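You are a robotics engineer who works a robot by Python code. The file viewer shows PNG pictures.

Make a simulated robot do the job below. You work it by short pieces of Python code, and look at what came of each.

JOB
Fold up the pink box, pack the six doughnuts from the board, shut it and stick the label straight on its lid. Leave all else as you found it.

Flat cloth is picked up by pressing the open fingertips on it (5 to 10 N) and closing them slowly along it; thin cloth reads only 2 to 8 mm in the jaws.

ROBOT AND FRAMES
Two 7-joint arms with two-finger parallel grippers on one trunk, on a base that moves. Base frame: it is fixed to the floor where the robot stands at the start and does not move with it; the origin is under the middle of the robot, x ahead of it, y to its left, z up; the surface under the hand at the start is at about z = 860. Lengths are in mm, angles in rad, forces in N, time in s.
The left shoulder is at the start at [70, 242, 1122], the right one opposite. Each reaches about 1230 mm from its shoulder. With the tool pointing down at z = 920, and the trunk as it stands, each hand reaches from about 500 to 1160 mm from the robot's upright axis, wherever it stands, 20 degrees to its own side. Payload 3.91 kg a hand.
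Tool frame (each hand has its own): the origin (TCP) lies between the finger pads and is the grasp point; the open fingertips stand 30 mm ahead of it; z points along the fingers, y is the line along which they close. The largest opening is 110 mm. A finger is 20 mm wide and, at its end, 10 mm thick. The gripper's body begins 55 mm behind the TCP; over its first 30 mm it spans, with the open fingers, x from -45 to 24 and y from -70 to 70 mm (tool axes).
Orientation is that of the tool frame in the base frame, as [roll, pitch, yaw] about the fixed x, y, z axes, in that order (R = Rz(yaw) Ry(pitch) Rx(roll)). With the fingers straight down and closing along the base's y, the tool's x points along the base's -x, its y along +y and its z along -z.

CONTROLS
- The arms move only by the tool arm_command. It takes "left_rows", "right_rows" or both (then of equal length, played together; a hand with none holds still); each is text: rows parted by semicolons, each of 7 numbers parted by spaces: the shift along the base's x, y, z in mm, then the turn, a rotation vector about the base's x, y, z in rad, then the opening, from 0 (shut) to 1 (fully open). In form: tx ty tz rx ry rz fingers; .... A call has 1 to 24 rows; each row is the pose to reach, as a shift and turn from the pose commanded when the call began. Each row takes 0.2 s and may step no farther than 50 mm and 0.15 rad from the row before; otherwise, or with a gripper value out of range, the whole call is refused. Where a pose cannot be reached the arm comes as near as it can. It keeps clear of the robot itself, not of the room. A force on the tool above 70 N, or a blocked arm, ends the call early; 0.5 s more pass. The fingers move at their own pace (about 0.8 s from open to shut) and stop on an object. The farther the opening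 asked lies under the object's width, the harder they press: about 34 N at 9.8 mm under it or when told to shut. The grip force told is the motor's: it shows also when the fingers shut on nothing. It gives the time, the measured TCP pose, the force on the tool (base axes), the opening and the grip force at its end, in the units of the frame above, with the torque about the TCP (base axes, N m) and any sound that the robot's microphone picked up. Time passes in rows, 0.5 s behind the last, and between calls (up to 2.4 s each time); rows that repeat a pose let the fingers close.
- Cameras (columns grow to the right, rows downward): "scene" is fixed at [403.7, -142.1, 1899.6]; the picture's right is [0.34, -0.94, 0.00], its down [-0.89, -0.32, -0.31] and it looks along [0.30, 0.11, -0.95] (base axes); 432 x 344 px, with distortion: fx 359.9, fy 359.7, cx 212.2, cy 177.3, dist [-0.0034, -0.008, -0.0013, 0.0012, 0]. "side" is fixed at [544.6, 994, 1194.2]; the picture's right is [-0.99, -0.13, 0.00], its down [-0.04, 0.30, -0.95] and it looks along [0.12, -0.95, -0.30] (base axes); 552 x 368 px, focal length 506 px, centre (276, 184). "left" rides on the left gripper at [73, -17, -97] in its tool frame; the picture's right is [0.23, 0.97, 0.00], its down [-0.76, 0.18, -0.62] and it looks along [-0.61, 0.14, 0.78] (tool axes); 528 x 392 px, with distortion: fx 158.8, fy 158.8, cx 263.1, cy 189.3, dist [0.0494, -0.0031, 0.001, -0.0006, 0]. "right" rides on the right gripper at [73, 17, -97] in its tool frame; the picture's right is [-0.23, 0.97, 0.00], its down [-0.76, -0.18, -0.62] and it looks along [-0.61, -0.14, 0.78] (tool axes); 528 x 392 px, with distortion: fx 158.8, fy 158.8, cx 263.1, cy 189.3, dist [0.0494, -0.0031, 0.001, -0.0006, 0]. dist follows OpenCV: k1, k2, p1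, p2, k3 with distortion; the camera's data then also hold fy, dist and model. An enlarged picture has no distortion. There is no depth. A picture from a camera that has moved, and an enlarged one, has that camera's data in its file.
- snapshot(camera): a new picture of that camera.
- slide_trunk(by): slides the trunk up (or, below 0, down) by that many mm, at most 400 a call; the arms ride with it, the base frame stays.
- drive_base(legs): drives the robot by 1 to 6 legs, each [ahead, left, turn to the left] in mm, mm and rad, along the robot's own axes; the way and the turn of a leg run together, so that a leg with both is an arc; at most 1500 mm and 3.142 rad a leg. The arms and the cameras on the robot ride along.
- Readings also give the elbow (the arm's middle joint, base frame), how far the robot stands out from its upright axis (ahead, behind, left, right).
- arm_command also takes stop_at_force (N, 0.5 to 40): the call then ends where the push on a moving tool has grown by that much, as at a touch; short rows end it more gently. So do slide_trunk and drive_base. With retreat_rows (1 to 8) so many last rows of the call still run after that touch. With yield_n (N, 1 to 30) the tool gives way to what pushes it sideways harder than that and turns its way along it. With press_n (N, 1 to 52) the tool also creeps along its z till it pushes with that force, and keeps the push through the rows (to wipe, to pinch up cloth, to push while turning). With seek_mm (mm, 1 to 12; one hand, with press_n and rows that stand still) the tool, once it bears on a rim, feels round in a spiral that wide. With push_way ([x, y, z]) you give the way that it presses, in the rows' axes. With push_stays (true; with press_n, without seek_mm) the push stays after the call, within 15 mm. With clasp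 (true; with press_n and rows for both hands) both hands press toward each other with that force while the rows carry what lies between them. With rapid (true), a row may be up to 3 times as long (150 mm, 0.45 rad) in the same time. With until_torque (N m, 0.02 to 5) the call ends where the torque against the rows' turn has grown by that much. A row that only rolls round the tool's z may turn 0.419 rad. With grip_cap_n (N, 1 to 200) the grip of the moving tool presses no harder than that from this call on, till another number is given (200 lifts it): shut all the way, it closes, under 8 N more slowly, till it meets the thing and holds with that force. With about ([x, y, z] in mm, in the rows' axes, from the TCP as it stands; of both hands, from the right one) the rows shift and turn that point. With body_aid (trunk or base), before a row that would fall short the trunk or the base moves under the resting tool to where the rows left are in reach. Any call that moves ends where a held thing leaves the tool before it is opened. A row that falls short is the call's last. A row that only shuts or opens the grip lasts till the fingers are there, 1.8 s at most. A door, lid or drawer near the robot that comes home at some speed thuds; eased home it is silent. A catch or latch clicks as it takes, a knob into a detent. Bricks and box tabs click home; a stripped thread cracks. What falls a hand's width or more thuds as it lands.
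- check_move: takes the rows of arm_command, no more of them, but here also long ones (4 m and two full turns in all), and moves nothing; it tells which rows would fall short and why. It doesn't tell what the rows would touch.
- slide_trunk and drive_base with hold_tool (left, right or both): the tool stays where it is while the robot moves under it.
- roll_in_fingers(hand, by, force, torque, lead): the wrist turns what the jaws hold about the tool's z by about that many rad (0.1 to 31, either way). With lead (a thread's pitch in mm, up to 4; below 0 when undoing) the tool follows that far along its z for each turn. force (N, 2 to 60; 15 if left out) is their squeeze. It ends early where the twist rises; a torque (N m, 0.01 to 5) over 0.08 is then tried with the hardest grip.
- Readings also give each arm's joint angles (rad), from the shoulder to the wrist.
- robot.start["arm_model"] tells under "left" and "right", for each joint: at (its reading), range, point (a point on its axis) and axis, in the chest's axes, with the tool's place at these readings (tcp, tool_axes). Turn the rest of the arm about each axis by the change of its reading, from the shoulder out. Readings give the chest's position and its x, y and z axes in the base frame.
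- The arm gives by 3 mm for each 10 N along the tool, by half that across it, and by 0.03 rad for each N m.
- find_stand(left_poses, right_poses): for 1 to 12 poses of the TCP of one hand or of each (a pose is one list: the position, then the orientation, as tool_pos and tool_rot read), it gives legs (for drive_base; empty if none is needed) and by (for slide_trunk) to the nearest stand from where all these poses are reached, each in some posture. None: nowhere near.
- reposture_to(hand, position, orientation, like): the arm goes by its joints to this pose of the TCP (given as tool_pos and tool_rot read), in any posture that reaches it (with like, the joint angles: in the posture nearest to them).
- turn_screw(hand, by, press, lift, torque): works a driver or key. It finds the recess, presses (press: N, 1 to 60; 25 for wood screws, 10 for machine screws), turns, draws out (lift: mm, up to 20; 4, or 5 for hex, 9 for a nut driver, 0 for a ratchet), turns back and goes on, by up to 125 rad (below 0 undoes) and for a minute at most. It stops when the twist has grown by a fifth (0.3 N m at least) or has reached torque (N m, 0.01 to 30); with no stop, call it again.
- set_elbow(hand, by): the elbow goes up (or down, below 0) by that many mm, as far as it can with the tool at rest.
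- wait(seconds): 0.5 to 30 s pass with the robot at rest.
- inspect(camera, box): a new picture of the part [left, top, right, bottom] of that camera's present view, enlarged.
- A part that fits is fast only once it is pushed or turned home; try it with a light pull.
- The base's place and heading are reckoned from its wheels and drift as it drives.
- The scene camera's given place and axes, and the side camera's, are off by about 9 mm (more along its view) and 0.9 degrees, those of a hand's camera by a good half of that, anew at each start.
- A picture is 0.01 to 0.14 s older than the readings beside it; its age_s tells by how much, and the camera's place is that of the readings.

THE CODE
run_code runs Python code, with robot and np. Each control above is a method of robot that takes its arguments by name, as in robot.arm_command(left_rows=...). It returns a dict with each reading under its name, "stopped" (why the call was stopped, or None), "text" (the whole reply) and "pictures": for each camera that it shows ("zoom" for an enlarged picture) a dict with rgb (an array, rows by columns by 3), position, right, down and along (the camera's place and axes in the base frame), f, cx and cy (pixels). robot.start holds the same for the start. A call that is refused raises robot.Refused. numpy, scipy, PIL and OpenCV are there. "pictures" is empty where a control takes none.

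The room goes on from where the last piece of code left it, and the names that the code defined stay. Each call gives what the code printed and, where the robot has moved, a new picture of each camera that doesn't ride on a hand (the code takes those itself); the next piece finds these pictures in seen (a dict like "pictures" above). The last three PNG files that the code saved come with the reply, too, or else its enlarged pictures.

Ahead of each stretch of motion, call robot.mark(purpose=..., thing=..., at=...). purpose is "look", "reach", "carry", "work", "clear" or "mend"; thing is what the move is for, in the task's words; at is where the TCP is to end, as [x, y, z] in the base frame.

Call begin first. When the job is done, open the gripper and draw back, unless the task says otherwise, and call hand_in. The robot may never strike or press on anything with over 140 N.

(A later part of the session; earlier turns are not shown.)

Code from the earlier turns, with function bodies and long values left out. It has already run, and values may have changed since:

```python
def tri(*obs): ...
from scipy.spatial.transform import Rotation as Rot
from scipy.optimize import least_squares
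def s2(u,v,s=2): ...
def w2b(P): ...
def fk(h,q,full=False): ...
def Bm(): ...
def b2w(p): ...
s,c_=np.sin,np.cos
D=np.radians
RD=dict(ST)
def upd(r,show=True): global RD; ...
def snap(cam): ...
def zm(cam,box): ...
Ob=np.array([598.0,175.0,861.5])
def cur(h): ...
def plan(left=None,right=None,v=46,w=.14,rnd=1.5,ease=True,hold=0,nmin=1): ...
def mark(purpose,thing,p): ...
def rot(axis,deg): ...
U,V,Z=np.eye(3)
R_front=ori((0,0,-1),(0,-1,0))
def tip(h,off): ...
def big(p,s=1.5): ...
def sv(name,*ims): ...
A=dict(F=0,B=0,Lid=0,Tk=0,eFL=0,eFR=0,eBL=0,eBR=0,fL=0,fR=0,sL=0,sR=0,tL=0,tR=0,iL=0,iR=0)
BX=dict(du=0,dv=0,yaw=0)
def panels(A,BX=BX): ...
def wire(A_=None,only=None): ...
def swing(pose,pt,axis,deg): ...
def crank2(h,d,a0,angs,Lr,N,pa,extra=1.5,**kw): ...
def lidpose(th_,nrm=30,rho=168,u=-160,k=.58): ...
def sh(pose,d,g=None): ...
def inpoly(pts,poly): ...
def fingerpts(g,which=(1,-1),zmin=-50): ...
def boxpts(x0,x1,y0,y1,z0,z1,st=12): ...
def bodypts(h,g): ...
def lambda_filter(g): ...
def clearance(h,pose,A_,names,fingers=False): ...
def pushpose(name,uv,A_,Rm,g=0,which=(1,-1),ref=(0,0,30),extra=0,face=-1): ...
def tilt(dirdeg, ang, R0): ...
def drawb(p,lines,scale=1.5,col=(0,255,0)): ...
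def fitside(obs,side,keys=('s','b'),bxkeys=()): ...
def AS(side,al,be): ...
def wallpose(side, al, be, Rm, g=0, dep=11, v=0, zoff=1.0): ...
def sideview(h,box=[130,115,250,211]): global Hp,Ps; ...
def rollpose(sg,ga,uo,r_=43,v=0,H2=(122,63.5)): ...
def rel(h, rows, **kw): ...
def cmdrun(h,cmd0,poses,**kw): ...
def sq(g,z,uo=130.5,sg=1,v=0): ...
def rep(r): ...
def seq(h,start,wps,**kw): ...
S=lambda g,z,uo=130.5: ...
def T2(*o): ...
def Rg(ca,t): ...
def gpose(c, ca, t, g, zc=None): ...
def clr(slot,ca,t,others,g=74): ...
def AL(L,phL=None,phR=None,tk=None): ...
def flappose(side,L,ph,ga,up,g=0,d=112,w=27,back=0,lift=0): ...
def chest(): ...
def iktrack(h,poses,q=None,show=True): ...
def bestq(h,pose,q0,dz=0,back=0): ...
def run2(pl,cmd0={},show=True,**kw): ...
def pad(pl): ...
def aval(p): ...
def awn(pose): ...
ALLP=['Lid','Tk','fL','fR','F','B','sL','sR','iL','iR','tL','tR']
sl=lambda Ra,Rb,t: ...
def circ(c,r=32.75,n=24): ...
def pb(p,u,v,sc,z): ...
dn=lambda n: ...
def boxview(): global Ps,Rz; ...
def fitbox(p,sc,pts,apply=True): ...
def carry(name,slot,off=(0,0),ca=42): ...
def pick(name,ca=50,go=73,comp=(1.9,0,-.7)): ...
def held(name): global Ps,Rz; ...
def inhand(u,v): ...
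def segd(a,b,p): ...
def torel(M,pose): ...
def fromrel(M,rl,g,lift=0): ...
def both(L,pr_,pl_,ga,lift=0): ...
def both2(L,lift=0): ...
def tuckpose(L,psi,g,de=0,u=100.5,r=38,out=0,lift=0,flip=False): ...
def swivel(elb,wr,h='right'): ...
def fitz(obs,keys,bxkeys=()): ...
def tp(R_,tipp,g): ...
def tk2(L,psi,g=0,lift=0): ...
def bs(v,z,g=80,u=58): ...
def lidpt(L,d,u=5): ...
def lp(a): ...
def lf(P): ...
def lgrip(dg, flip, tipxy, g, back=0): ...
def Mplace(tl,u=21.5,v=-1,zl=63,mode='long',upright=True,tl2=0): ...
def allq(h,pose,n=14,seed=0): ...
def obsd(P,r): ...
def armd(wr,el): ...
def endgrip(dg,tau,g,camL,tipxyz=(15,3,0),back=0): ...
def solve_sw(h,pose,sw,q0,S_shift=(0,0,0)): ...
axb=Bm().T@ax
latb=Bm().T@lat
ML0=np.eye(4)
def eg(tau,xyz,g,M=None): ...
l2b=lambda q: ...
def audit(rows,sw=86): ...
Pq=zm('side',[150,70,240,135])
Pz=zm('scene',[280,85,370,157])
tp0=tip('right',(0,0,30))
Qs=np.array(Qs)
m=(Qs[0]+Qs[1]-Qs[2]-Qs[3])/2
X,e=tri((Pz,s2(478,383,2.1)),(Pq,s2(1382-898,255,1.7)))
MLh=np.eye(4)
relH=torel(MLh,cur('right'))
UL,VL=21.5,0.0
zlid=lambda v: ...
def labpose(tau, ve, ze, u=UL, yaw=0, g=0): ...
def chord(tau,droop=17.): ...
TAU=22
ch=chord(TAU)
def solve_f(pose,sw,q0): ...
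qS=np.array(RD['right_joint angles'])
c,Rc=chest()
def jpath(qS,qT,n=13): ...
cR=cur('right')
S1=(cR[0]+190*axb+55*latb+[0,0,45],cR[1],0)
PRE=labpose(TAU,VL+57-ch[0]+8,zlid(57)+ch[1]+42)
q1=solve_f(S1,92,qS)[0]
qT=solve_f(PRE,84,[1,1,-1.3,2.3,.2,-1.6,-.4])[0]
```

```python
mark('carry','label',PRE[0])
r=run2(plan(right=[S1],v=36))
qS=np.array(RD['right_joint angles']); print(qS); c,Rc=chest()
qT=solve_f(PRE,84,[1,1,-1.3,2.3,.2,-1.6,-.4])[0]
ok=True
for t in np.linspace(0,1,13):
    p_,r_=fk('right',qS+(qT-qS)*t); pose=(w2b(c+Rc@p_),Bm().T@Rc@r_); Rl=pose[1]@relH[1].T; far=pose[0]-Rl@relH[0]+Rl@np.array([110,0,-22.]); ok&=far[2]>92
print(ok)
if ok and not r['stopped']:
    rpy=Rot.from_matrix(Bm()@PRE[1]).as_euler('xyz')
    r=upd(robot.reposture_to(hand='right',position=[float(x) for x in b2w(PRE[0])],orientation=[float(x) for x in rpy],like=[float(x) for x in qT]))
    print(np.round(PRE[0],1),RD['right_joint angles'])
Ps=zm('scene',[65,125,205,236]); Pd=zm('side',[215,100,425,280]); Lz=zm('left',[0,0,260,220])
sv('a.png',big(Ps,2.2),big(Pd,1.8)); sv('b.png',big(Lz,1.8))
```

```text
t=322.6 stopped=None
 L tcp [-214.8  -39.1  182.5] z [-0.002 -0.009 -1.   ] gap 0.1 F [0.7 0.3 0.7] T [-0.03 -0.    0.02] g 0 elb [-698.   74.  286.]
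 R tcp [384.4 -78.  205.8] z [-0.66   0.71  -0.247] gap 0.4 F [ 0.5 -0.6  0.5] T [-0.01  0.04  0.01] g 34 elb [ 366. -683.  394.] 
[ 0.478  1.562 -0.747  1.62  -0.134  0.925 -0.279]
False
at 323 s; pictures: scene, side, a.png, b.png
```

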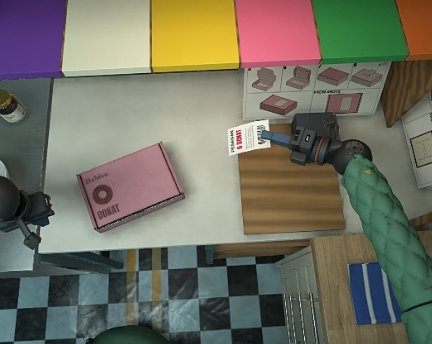

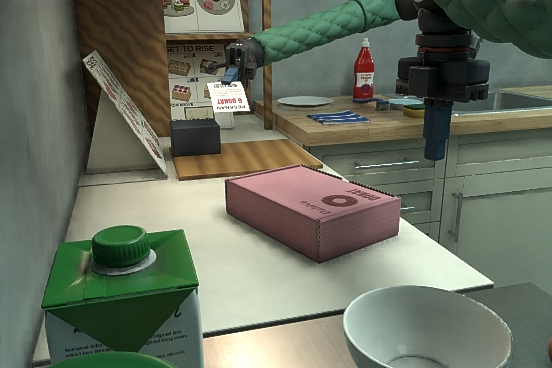

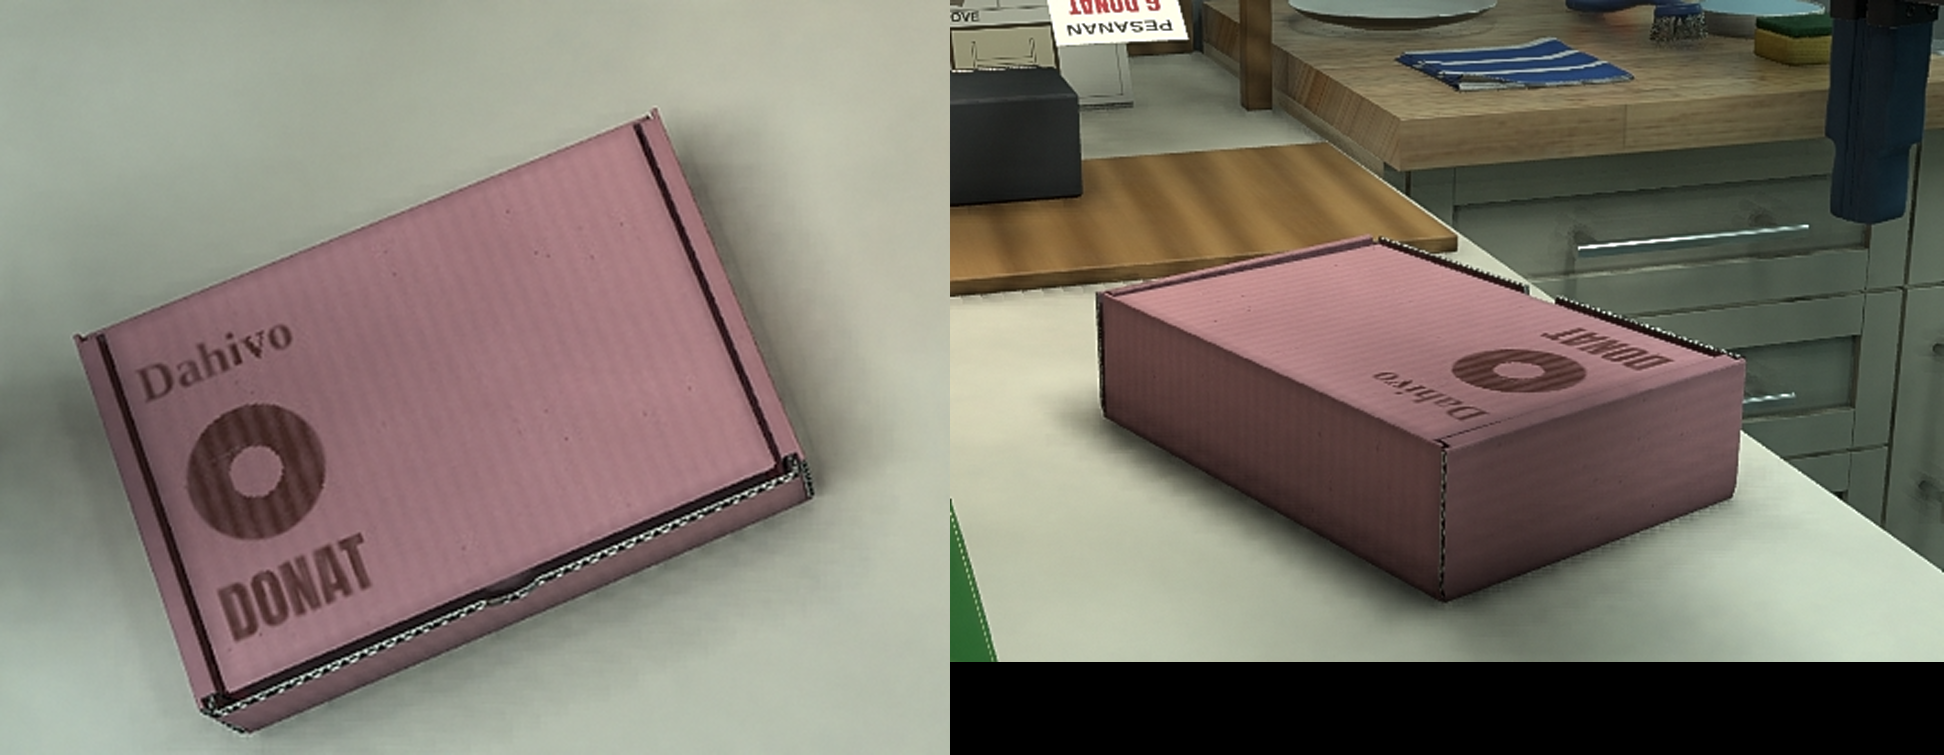

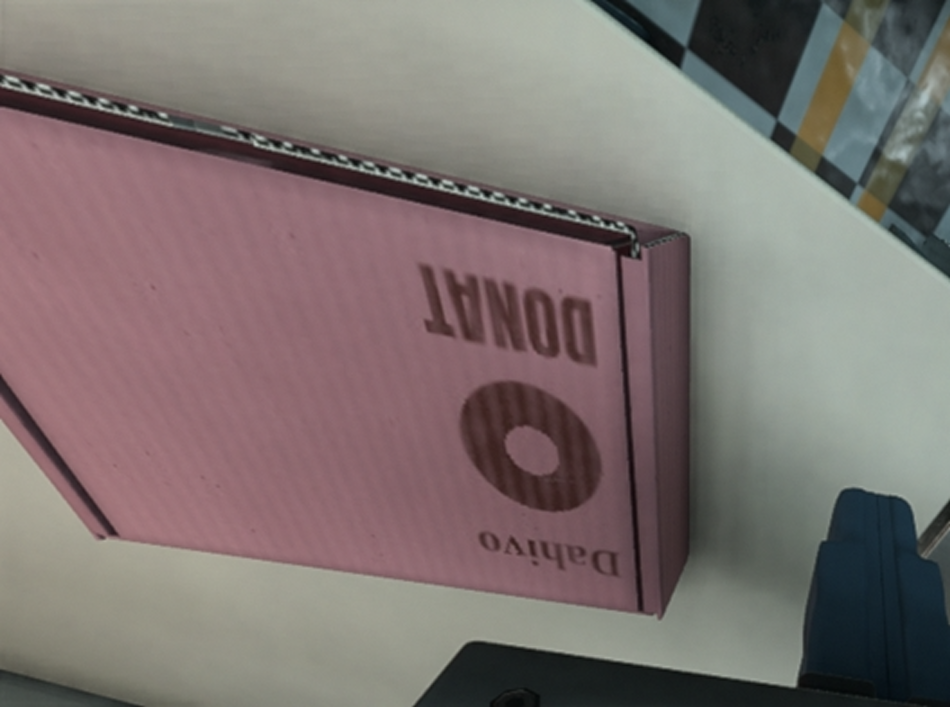

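```python
def lowest(qS,qT):
    o=[]
    for t in np.linspace(0,1,21):
        p_,r_=fk('right',qS+(qT-qS)*t); pose=(w2b(c+Rc@p_),Bm().T@Rc@r_); Rl=pose[1]@relH[1].T; far=pose[0]-Rl@relH[0]+Rl@np.array([110,0,-22.]); o.append(far)
    o=np.array(o); m=(o[:,0]<175)&(o[:,1]<135)
    return round(o[:,2].min()),round(o[m,2].min())
for dz in(42,62):
    P_=labpose(TAU,VL+57-ch[0]+8,zlid(57)+ch[1]+dz)
    for sw in(70,84,95,105):
        qT=solve_f(P_,sw,[1,1,-1.3,2.3,.2,-1.6,-.4])[0]; print(dz,sw,np.round(qT,2),lowest(qS,qT))
qT=solve_f(PRE,84,[1,1,-1.3,2.3,.2,-1.6,-.4])[0]; jpath(qS,qT)
```

```text
42 70 [ 0.59  1.   -0.94  2.46 -0.13 -1.51 -0.41] (94, 99)
42 84 [ 1.    1.09 -1.4   2.46 -0.08 -1.54 -0.17] (87, 91)
42 95 [ 1.38  1.08 -1.81  2.46 -0.04 -1.55  0.01] (81, 85)
42 105 [ 1.67  1.02 -2.14  2.46  0.   -1.55  0.18] (73, 77)
62 70 [ 0.63  1.   -0.93  2.47 -0.09 -1.54 -0.42] (111, 114)
62 84 [ 1.04  1.09 -1.39  2.47 -0.03 -1.55 -0.19] (106, 112)
62 95 [ 1.42  1.09 -1.81  2.47  0.01 -1.56  0.  ] (100, 105)
62 105 [ 1.72  1.03 -2.14  2.47  0.05 -1.55  0.17] (93, 102)
0.0 tcp [385. -83. 211.] far end [288. -30. 155.] a 688 card 210 [175, 261, 177, 274, 194] awn 153
0.08 tcp [353. -48. 191.] far end [263.  16. 136.] a 722 card 172 [208, 300, 208, 312, 174] awn 170
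0.17 tcp [321. -18. 174.] far end [237.  57. 121.] a 751 card 140 [238, 344, 238, 345, 158] awn 185
0.25 tcp [287.   8. 162.] far end [211.  91. 109.] a 773 card 114 [264, 392, 263, 375, 144] awn 198
0.33 tcp [252.  27. 153.] far end [185. 118. 100.] a 789 card 96 [284, 443, 282, 398, 137] awn 209
0.42 tcp [217.  41. 147.] far end [159. 137.  94.] a 798 card 85 [292, 482, 287, 409, 139] awn 218
0.5 tcp [182.  49. 144.] far end [134. 149.  90.] a 800 card 81 [290, 511, 285, 408, 144] awn 226
0.58 tcp [147.  50. 143.] far end [110. 154.  88.] a 796 card 83 [287, 534, 281, 404, 149] awn 233
0.67 tcp [114.  44. 145.] far end [ 87. 150.  87.] a 784 card 93 [281, 543, 276, 398, 151] awn 242
0.75 tcp [ 83.  32. 149.] far end [ 66. 139.  89.] a 767 card 108 [276, 535, 272, 393, 152] awn 252
0.83 tcp [ 55.  14. 156.] far end [ 48. 121.  93.] a 743 card 129 [273, 525, 270, 390, 147] awn 266
0.92 tcp [ 29. -10. 164.] far end [33. 96. 99.] a 714 card 156 [272, 514, 269, 388, 145] awn 283
1.0 tcp [  7. -39. 174.] far end [ 21.  64. 107.] a 680 card 188 [273, 503, 271, 388, 144] awn 303
at 323 s; pictures: none, as the robot has not moved
```

```python
PRE=labpose(TAU,VL+57-ch[0]+12,zlid(57)+ch[1]+62)
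qT=solve_f(PRE,80,[1,1,-1.3,2.3,.2,-1.6,-.4])[0]; print(np.round(qT,2),lowest(qS,qT))
mark('carry','label',PRE[0])
rpy=Rot.from_matrix(Bm()@PRE[1]).as_euler('xyz')
try:
    r=upd(robot.reposture_to(hand='right',position=[float(x) for x in b2w(PRE[0])],orientation=[float(x) for x in rpy],like=[float(x) for x in qT]))
except robot.Refused as e: print('refused',e)
print(np.round(PRE[0],1),RD['right_joint angles'])
Ps=zm('scene',[65,125,205,236]); Pd=zm('side',[215,80,425,280]); Lz=zm('left',[0,0,260,220])
sv('a.png',big(Ps,2.2),big(Pd,1.8)); sv('b.png',big(Lz,1.8))
```

```text
[ 0.91  1.07 -1.25  2.47 -0.05 -1.55 -0.25] (108, 114)
t=330.1 stopped=None
 L tcp [-215.2  -39.3  182.7] z [-0.002 -0.007 -1.   ] gap 0.1 F [-0.3  0.3  0.5] T [0.02 0.01 0.01] g 0 elb [-699.   80.  289.]
 R tcp [  6.9 -36.2 194.2] z [ 0.417  0.842 -0.343] gap 0.4 F [-0.5  0.6  0.9] T [0.   0.   0.05] g 34 elb [ 341. -481.  237.] 
[  7.5 -35.  194.2] [0.871, 1.082, -1.203, 2.482, -0.052, -1.546, -0.262]
at 330 s; pictures: scene, side, a.png, b.png
```

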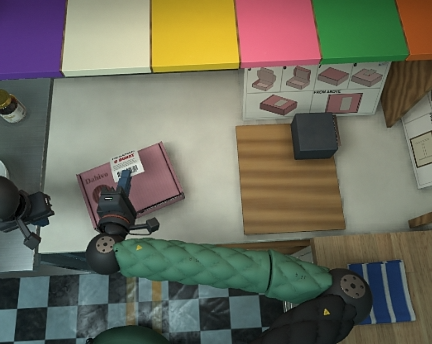

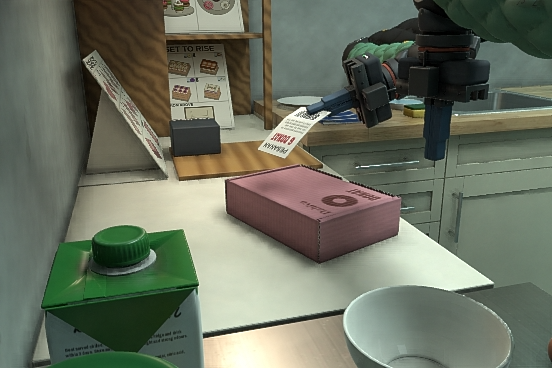

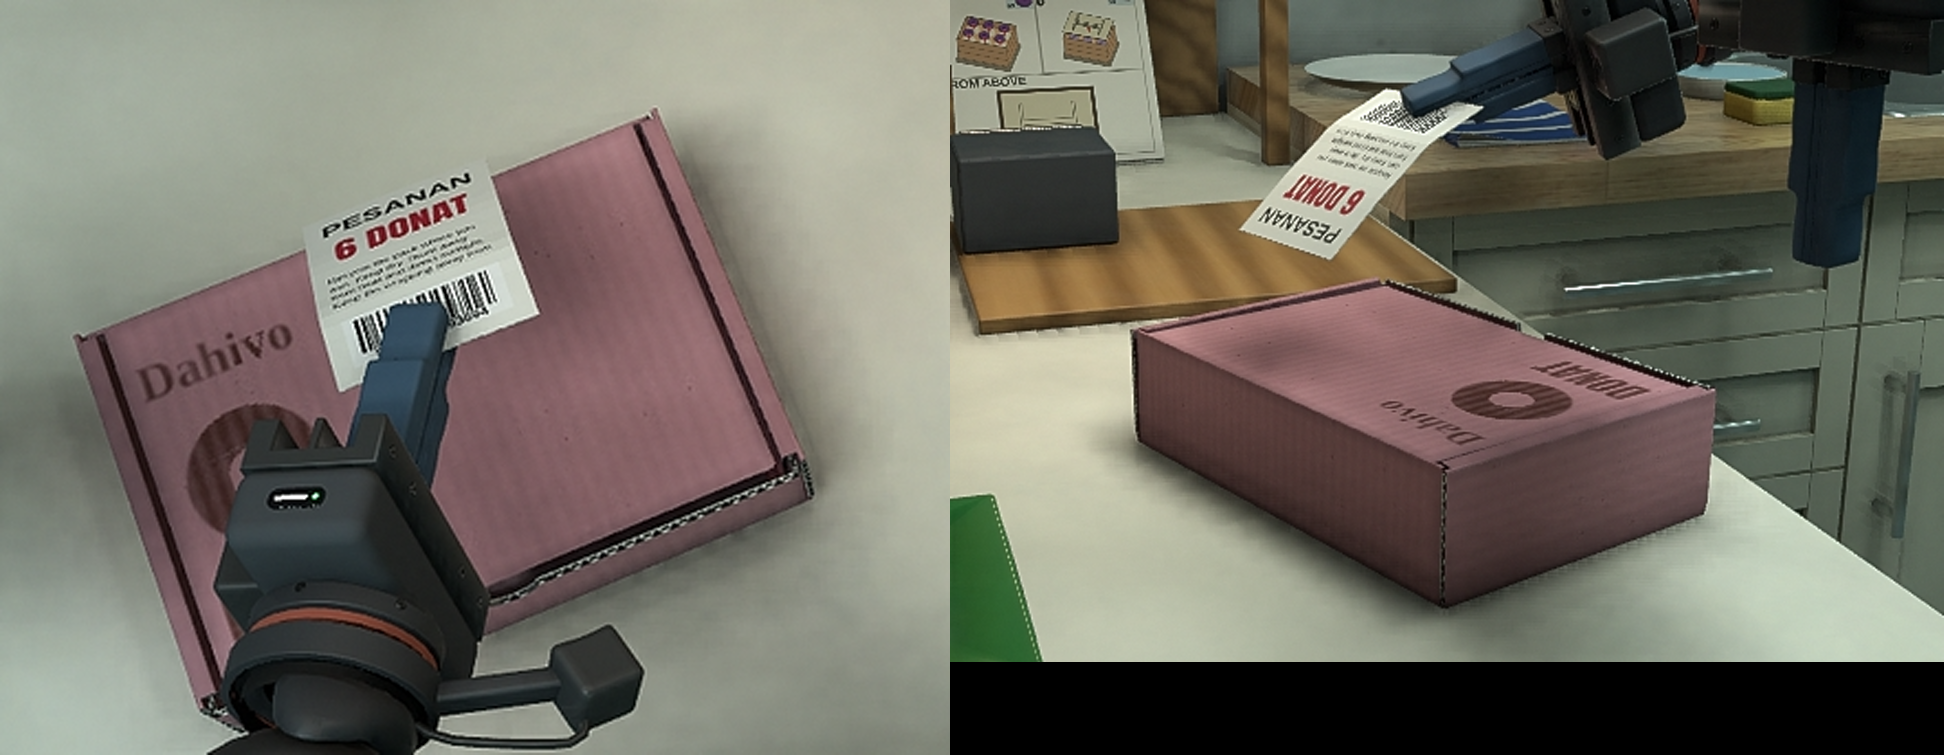

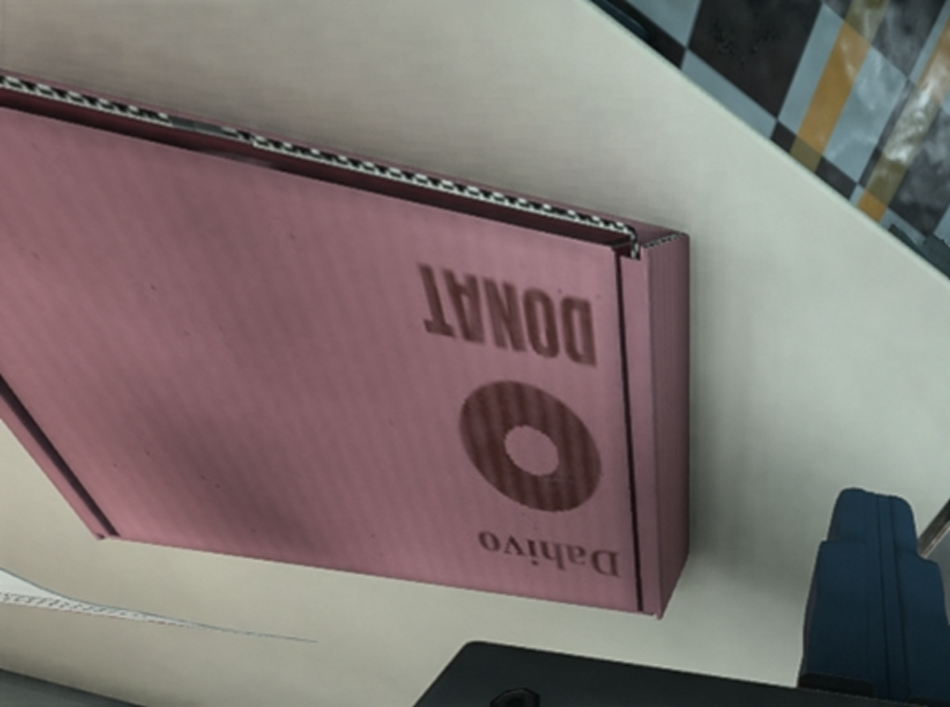

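```python
for nm,a,b in [('farL',(303,226),(1331,260)),('farR',(486,158),(1240,231)),('nearR',(539,315),(1391,90)),('nearL',(338,392),(1485,105))]:
    print(nm, tri((Ps,s2(a[0],a[1],2.2)),(Pd,s2(b[0]-950,b[1],1.8))))
print(cur('right'),cur('left'))
```

```text
farL (array([625.249, 235.286, 990.455]), [0.8296519755135494, 0.8296519755134901])
farR (array([677.371, 180.011, 989.519]), [0.43452092326173924, 0.43452092326188724])
nearR (array([ 607.535,  115.242, 1051.021]), [1.3003296978532426, 1.3003296978529693])
nearL (array([ 556.273,  170.502, 1052.895]), [0.43393058327126893, 0.4339305832712599])
(array([  6.853, -36.216, 194.2  ]), array([[ 0.909, -0.004,  0.417],
       [-0.388, -0.375,  0.842],
       [ 0.153, -0.927, -0.343]]), np.float64(0.0)) (array([-215.174,  -39.302,  182.7  ]), array([[-0.024, -1.   , -0.002],
       [-1.   ,  0.024, -0.007],
       [ 0.007,  0.002, -1.   ]]), np.float64(-8.652022831456258e-31))
at 330 s; pictures: none, as the robot has not moved
```

```python
LC={}
for nm,a,b in [('farL',(303,226),(1331,260)),('farR',(486,158),(1240,231)),('nearR',(539,315),(1391,90)),('nearL',(338,392),(1485,105))]:
    LC[nm]=w2b(tri((Ps,s2(a[0],a[1],2.2)),(Pd,s2(b[0]-950,b[1],1.8)))[0]); print(nm,LC[nm])
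for a,b in(('farL','farR'),('nearL','nearR'),('nearL','farL'),('nearR','farR')):
    d=LC[b]-LC[a]; print(a,b,d,np.degrees(np.arctan2(d[1],d[0])))
print(A)
W=wire(only=[k for k in panels(A,BX) if 'lid' in k.lower()]); print(panels(A,BX).keys())
Ps2=zm('scene',[65,125,205,236]); Pd2=zm('side',[215,80,425,280])
lab=[LC[k] for k in('farL','farR','nearR','nearL','farL')]
sv('a.png',drawb(Ps2,W+[lab],2.2),drawb(Pd2,W+[lab],1.8))
Ph=snap('right'); Pl=snap('left')
sv('b.png',drawb(Ph,W+[lab],1.8),drawb(Pl,W+[lab],1.8))
```

```text
farL [-18.955  65.703 128.955]
farR [ 57.019  65.448 128.019]
nearR [ 55.912 -29.793 189.521]
nearL [-19.459 -28.926 191.395]
farL farR [75.974 -0.255 -0.936] -0.1921354849265132
nearL nearR [75.371 -0.867 -1.874] -0.6593377162112951
nearL farL [  0.504  94.628 -62.441] 89.69480663614394
nearR farR [  1.107  95.241 -61.503] 89.33387394558068
{'F': 86.5, 'B': 90, 'Lid': 91, 'Tk': 87, 'eFL': 88, 'eFR': 90, 'eBL': 89, 'eBR': 90, 'fL': 88, 'fR': 88, 'sL': 90, 'sR': 90, 'tL': 90.0, 'tR': 90.0, 'iL': 90.0, 'iR': 90.0}
dict_keys(['floor', 'F', 'B', 'Lid', 'Tk', 'eFR', 'eBR', 'fR', 'sR', 'tR', 'iR', 'eFL', 'eBL', 'fL', 'sL', 'tL', 'iL'])
at 330 s; pictures: a.png, b.png
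```

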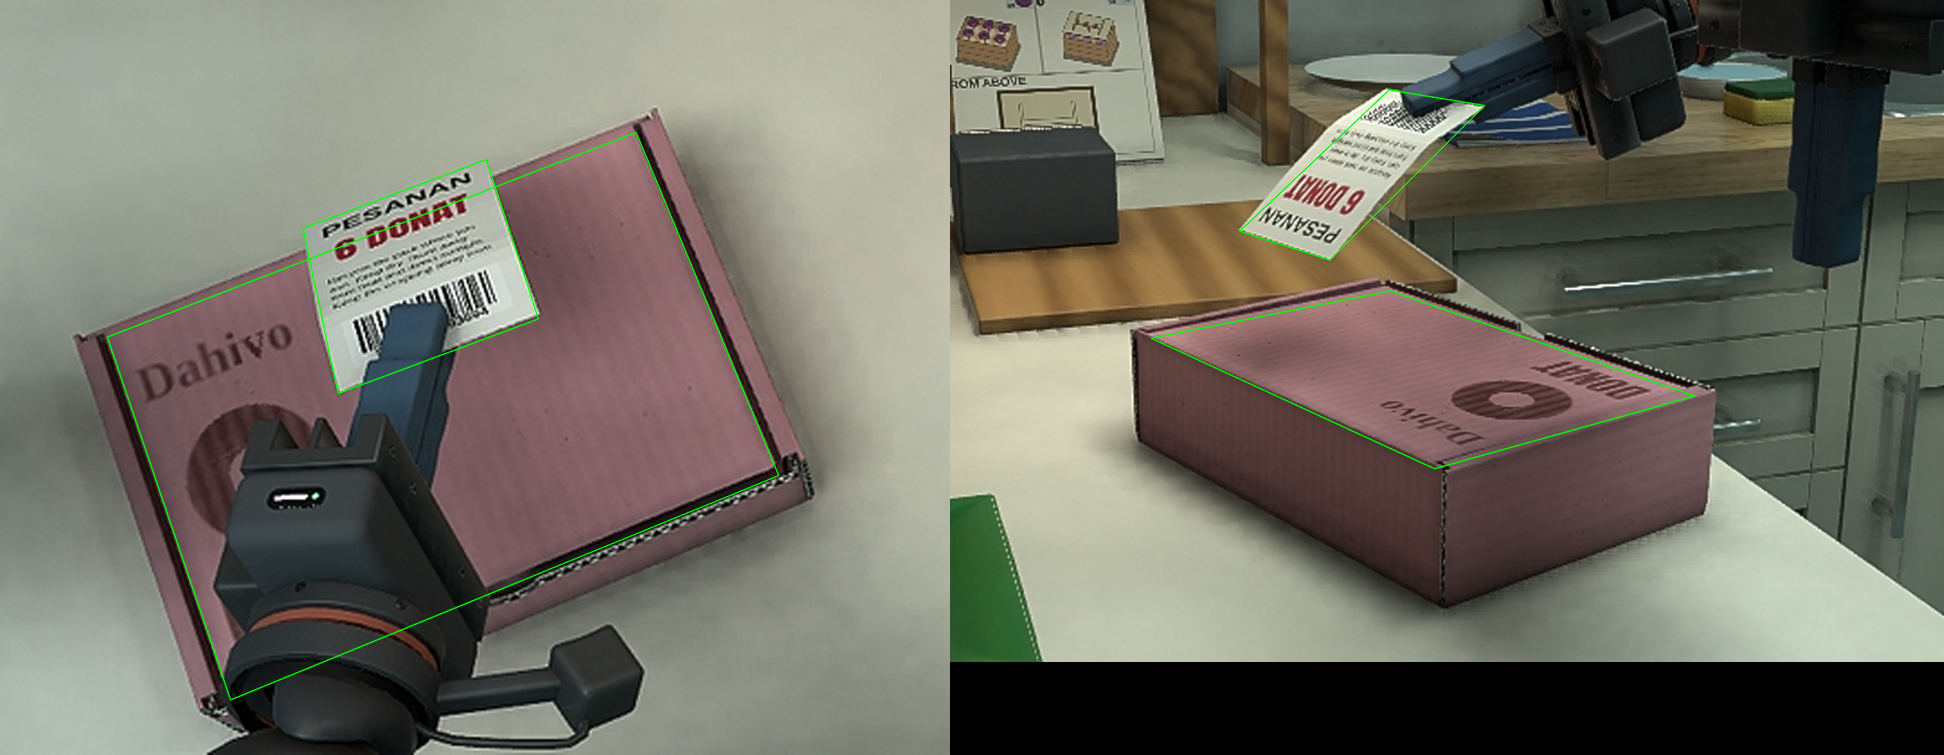

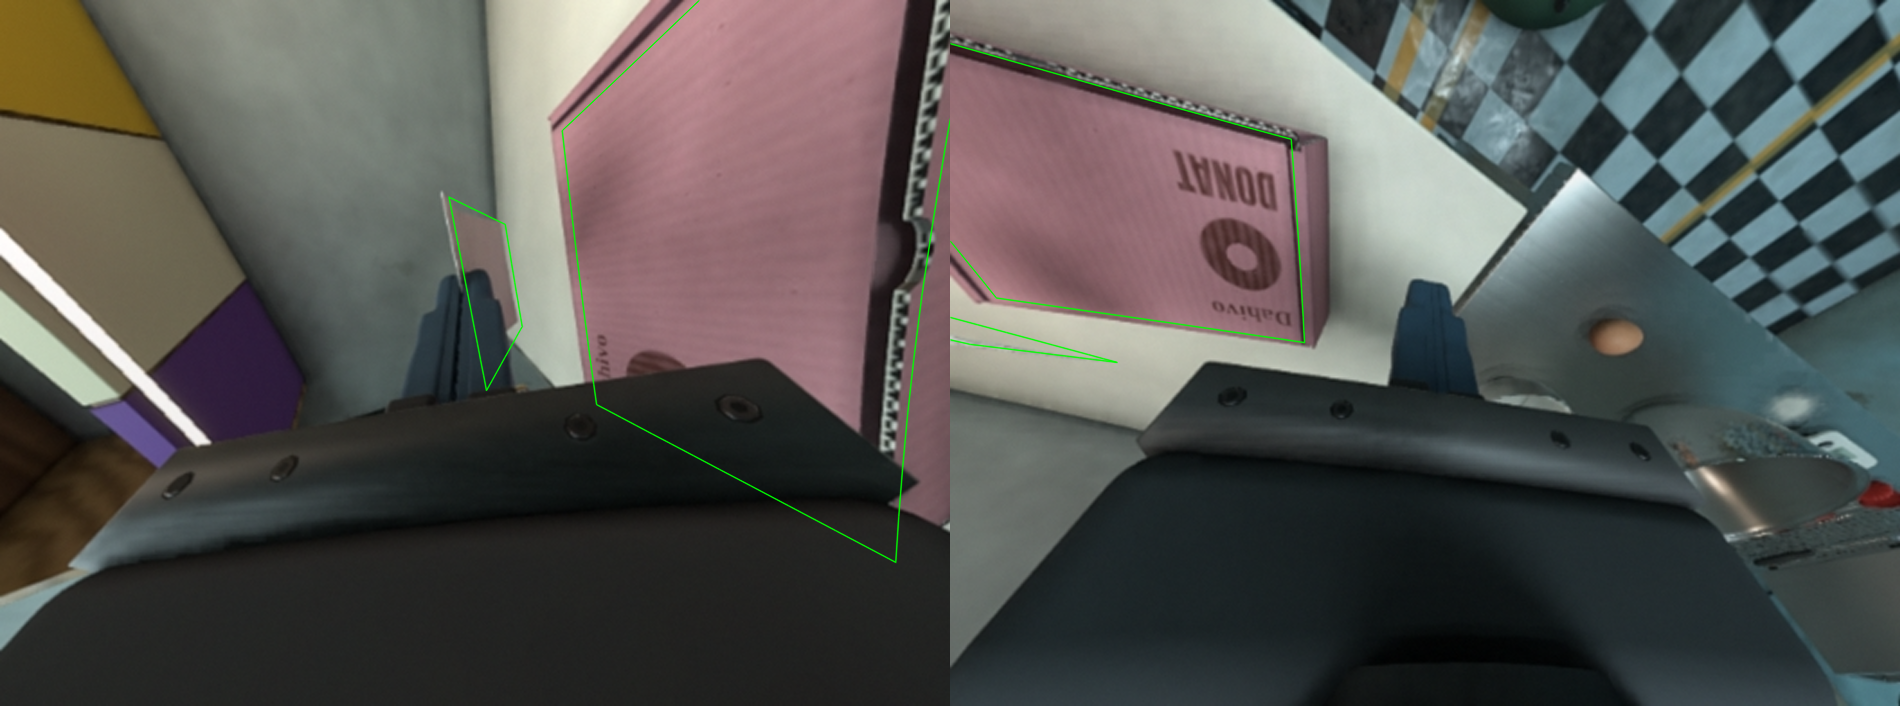

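```python
Pc=zm('side',[185,50,285,150]); Sc=snap('scene'); Sd=snap('side')
sv('a.png',big(Pc,2))
sv('b.png',big(Sc,2),big(Sd,2))
print(relH, UL,VL)
```

```text
(array([-10.688,  14.009,   1.847]), array([[-0.418, -0.   ,  0.908],
       [-0.908, -0.001, -0.418],
       [ 0.001, -1.   ,  0.   ]])) 21.5 0.0
at 330 s; pictures: a.png, b.png
```

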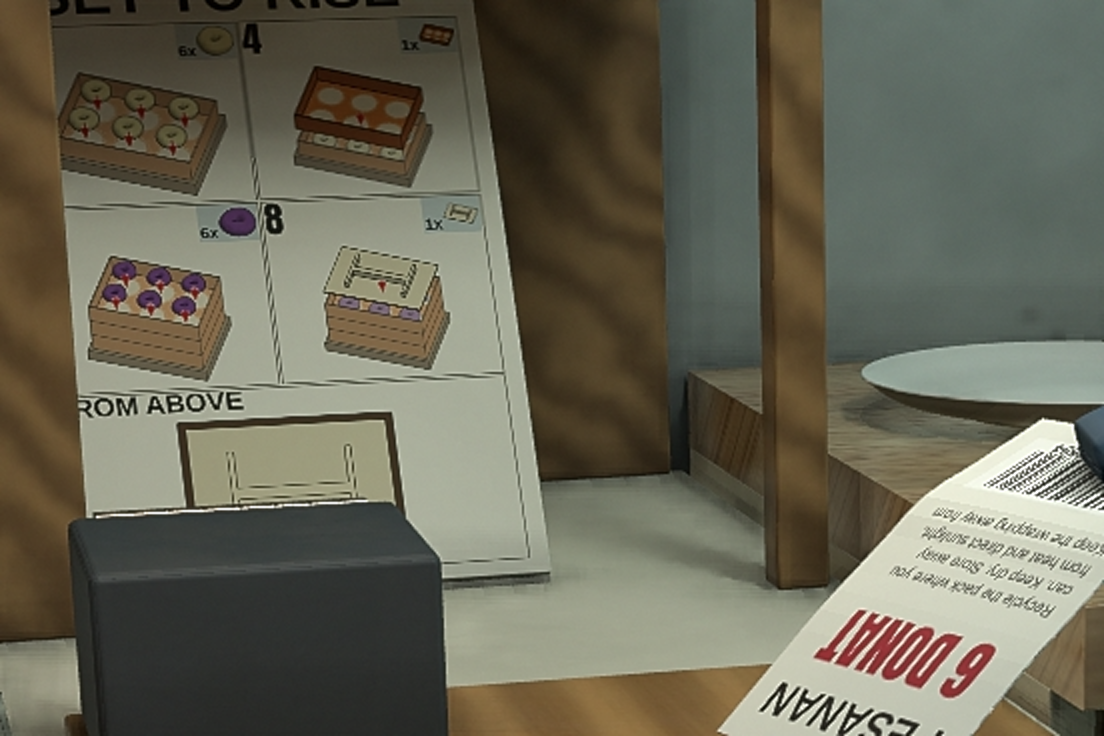

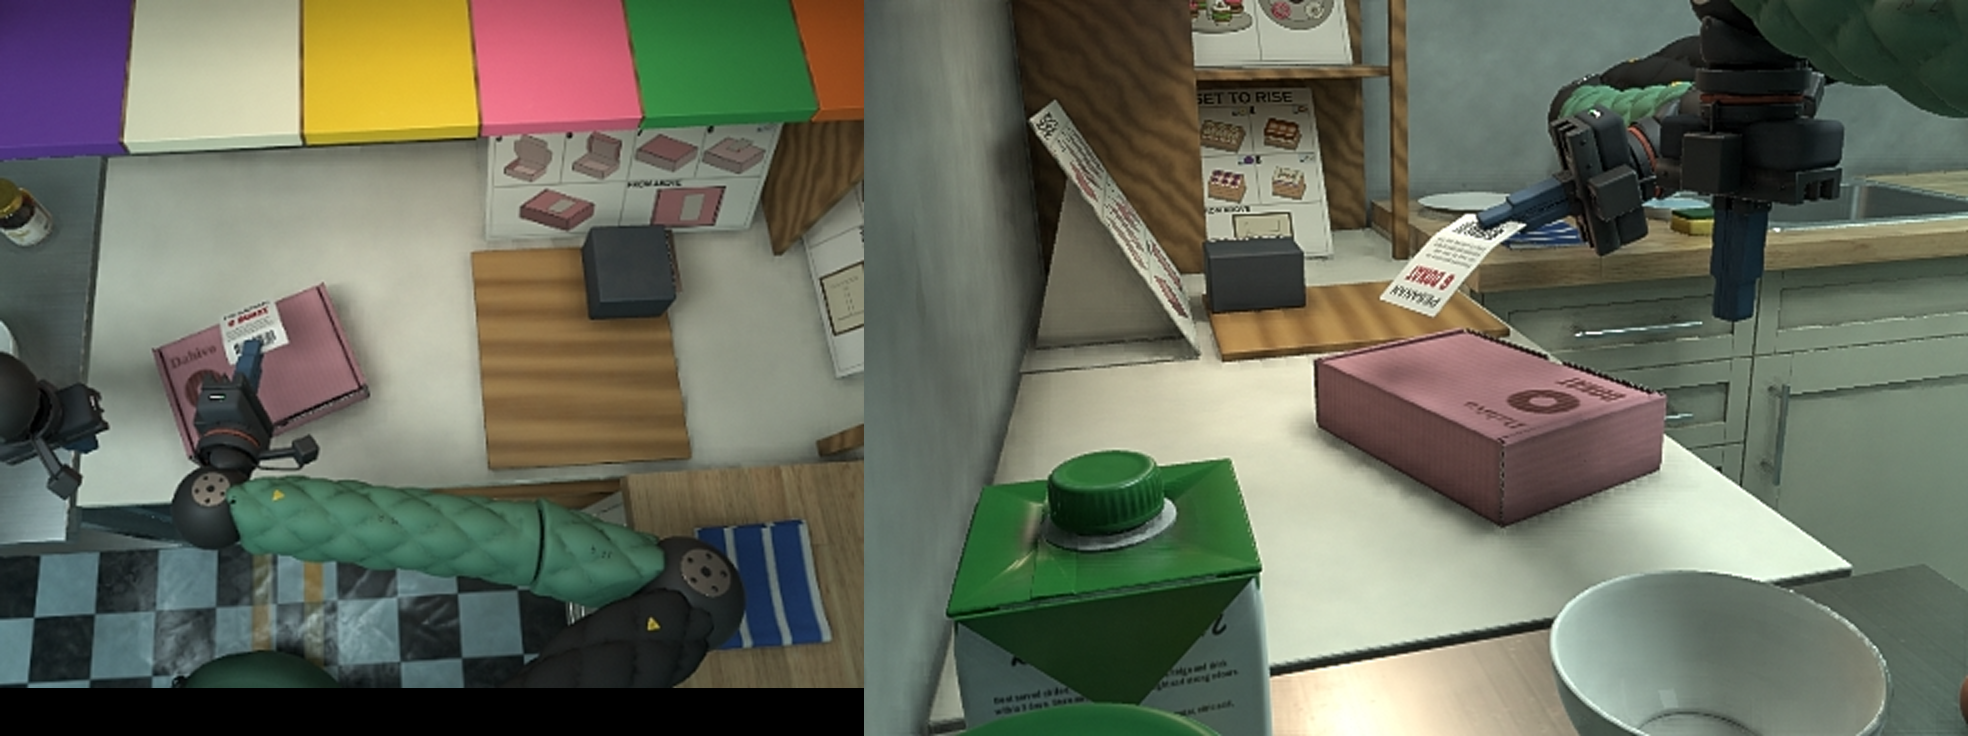

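```python
from scipy.spatial import cKDTree
DU,DV,YW=2.5,3.3,0.4
def lay(beta,tau,dz=0,dv=0,g=0):
    ve=VL+57-75.8*c_(D(beta))-38*c_(D(tau))+DV+dv; ze=zlid(57)+75.8*s(D(beta))+38*s(D(tau))+dz-0.7
    return labpose(tau,ve,ze,u=UL+DU+0.5,yaw=YW,g=g)
WP=[lay(39,22,25,3),lay(39,22,0),lay(30,23),lay(20,25),lay(10,28),lay(2.5,30)]
for w in WP: print(np.round(w[0],1),np.round(w[1][:,2],2),clearance('right',w,A,ALLP,True), 'low body z',(bodypts('right',0)@w[1].T+w[0])[:,2].min().round())
q=iktrack('right',WP)
def hh(pl_,pr_):
    a=np.vstack([bodypts('left',pl_[2]),fingerpts(pl_[2])])@pl_[1].T+pl_[0]; b=np.vstack([bodypts('right',pr_[2]),fingerpts(pr_[2])])@pr_[1].T+pr_[0]
    return round(float(cKDTree(a).query(b)[0].min()))
for yaw in (0,-30,-60,-90,30,90):
    for vv in (40,0):
        Lp=tp(rot(Z,yaw)@R_front,(UL,vv,zlid(vv)),36); print(yaw,vv,hh(Lp,WP[-1]),round(awn(Lp)),np.round(Lp[1][:,0],2))
Lp=tp(R_front,(UL,40,zlid(40)),36); iktrack('left',[cur('left'),Lp])
Pc=zm('scene',[240,55,400,125]); Pz=zm('side',[250,98,340,165]); sv('a.png',big(Pc,2),big(Pz,1.6))
```

```text
[ 10.6 -40.2 157.8] [ 0.41  0.85 -0.34] {} low body z 114.0
[ 10.6 -43.2 132.8] [ 0.41  0.85 -0.34] {} low body z 89.0
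[ 10.6 -49.5 123.8] [ 0.41  0.84 -0.35] {'F': 30} low body z 81.0
[ 10.6 -54.4 113.3] [ 0.41  0.83 -0.38] {'Lid': 30} low body z 73.0
[ 10.6 -56.6 102.8] [ 0.41  0.81 -0.43] {'Lid': 18} low body z 66.0
[ 10.5 -56.8  94.4] [ 0.41  0.79 -0.45] {'F': 27, 'Lid': 9, 'Tk': 26} low body z 60.0
[ 0.74  1.07 -1.15  2.44 -0.13 -1.49 -0.28] err 0 0.00 marg 0.07 elb [ 336. -497.  202.] wrist [ -68. -201.  222.] a 401
[ 0.62  1.05 -1.07  2.42 -0.2  -1.46 -0.3 ] err 0 0.00 marg 0.09 elb [ 325. -514.  173.] wrist [ -68. -204.  197.] a 399
[ 0.52  1.03 -0.98  2.43 -0.2  -1.45 -0.35] err 0 0.00 marg 0.09 elb [ 315. -529.  151.] wrist [ -68. -209.  191.] a 394
[ 0.44  1.   -0.9   2.43 -0.19 -1.45 -0.42] err 0 0.00 marg 0.09 elb [ 304. -542.  130.] wrist [ -68. -211.  186.] a 391
[ 0.38  0.97 -0.83  2.42 -0.16 -1.46 -0.49] err 0 0.00 marg 0.09 elb [ 292. -549.  110.] wrist [ -68. -210.  184.] a 393
[ 0.32  0.93 -0.76  2.41 -0.15 -1.46 -0.56] err 0 0.00 marg 0.10 elb [ 278. -557.   90.] wrist [ -68. -207.  181.] a 396
0 40 25 98 [ 0. -1.  0.]
0 0 13 113 [ 0. -1.  0.]
-30 40 15 98 [-0.5  -0.87  0.  ]
-30 0 4 113 [-0.5  -0.87  0.  ]
-60 40 28 98 [-0.87 -0.5   0.  ]
-60 0 1 113 [-0.87 -0.5   0.  ]
-90 40 31 98 [-1. -0.  0.]
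-90 0 1 113 [-1. -0.  0.]
30 40 42 98 [ 0.5  -0.87  0.  ]
30 0 7 113 [ 0.5  -0.87  0.  ]
90 40 31 98 [ 1. -0.  0.]
90 0 1 113 [ 1. -0.  0.]
[ 1.66  0.46 -1.74  2.1   1.58 -1.41  1.89] err 0 0.00 marg 0.41 elb [-692.   91.  451.] wrist [-215.  -38.  373.] a 501
[ 1.5   0.04 -1.71  1.48  1.51 -1.42  1.71] err 0 0.00 marg 0.45 elb [-472.   72.  364.] wrist [ 22.  40. 286.] a 658
at 330 s; pictures: a.png
```

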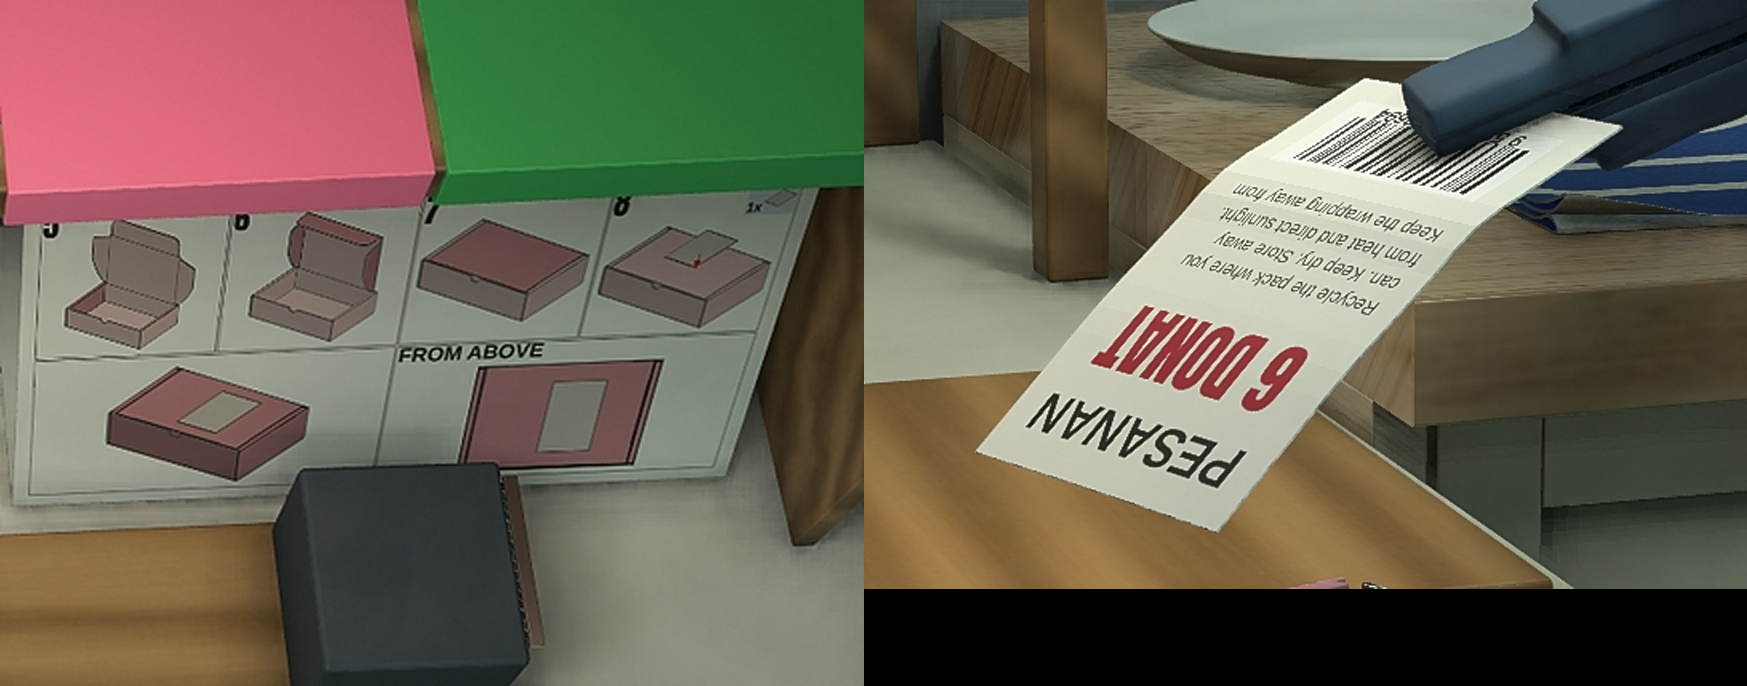

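```python
print({k:v for k,v in RD.items() if 'elbow' in k}, w2b(np.array(RD['right_elbow'])))
Pa=zm('scene',[280,215,432,344]); Pb=zm('side',[240,80,440,180]); sv('a.png',big(Pa,2),big(Pb,2))
for z in (0,20,40):
    print(z,[np.round(pb(Sc,u,v,2,z)) for u,v in((625,477),(864,460),(640,640),(697,525),(803,520),(832,642))])
print(np.round(b2w(np.array([278,-557,90.]))),Ob)
```

```text
{'left_elbow': [167.3, 738.4, 1150.1], 'right_elbow': [476.7, -401.7, 1098.6]} [ 340.746 -480.588  237.1  ]
0 [array([ 418., -332.,    0.]), array([ 745., -447.,    0.]), array([ 334., -531.,    0.]), array([ 479., -431.,    0.]), array([ 619., -484.,    0.]), array([ 568., -636.,    0.])]
20 [array([ 412., -332.,   20.]), array([ 733., -445.,   20.]), array([ 330., -528.,   20.]), array([ 472., -429.,   20.]), array([ 609., -481.,   20.]), array([ 559., -630.,   20.])]
40 [array([ 406., -333.,   40.]), array([ 720., -443.,   40.]), array([ 325., -525.,   40.]), array([ 464., -428.,   40.]), array([ 598., -479.,   40.]), array([ 550., -625.,   40.])]
[ 378. -409.  952.] [590.648 176.304 861.5  ]
at 330 s; pictures: a.png
```

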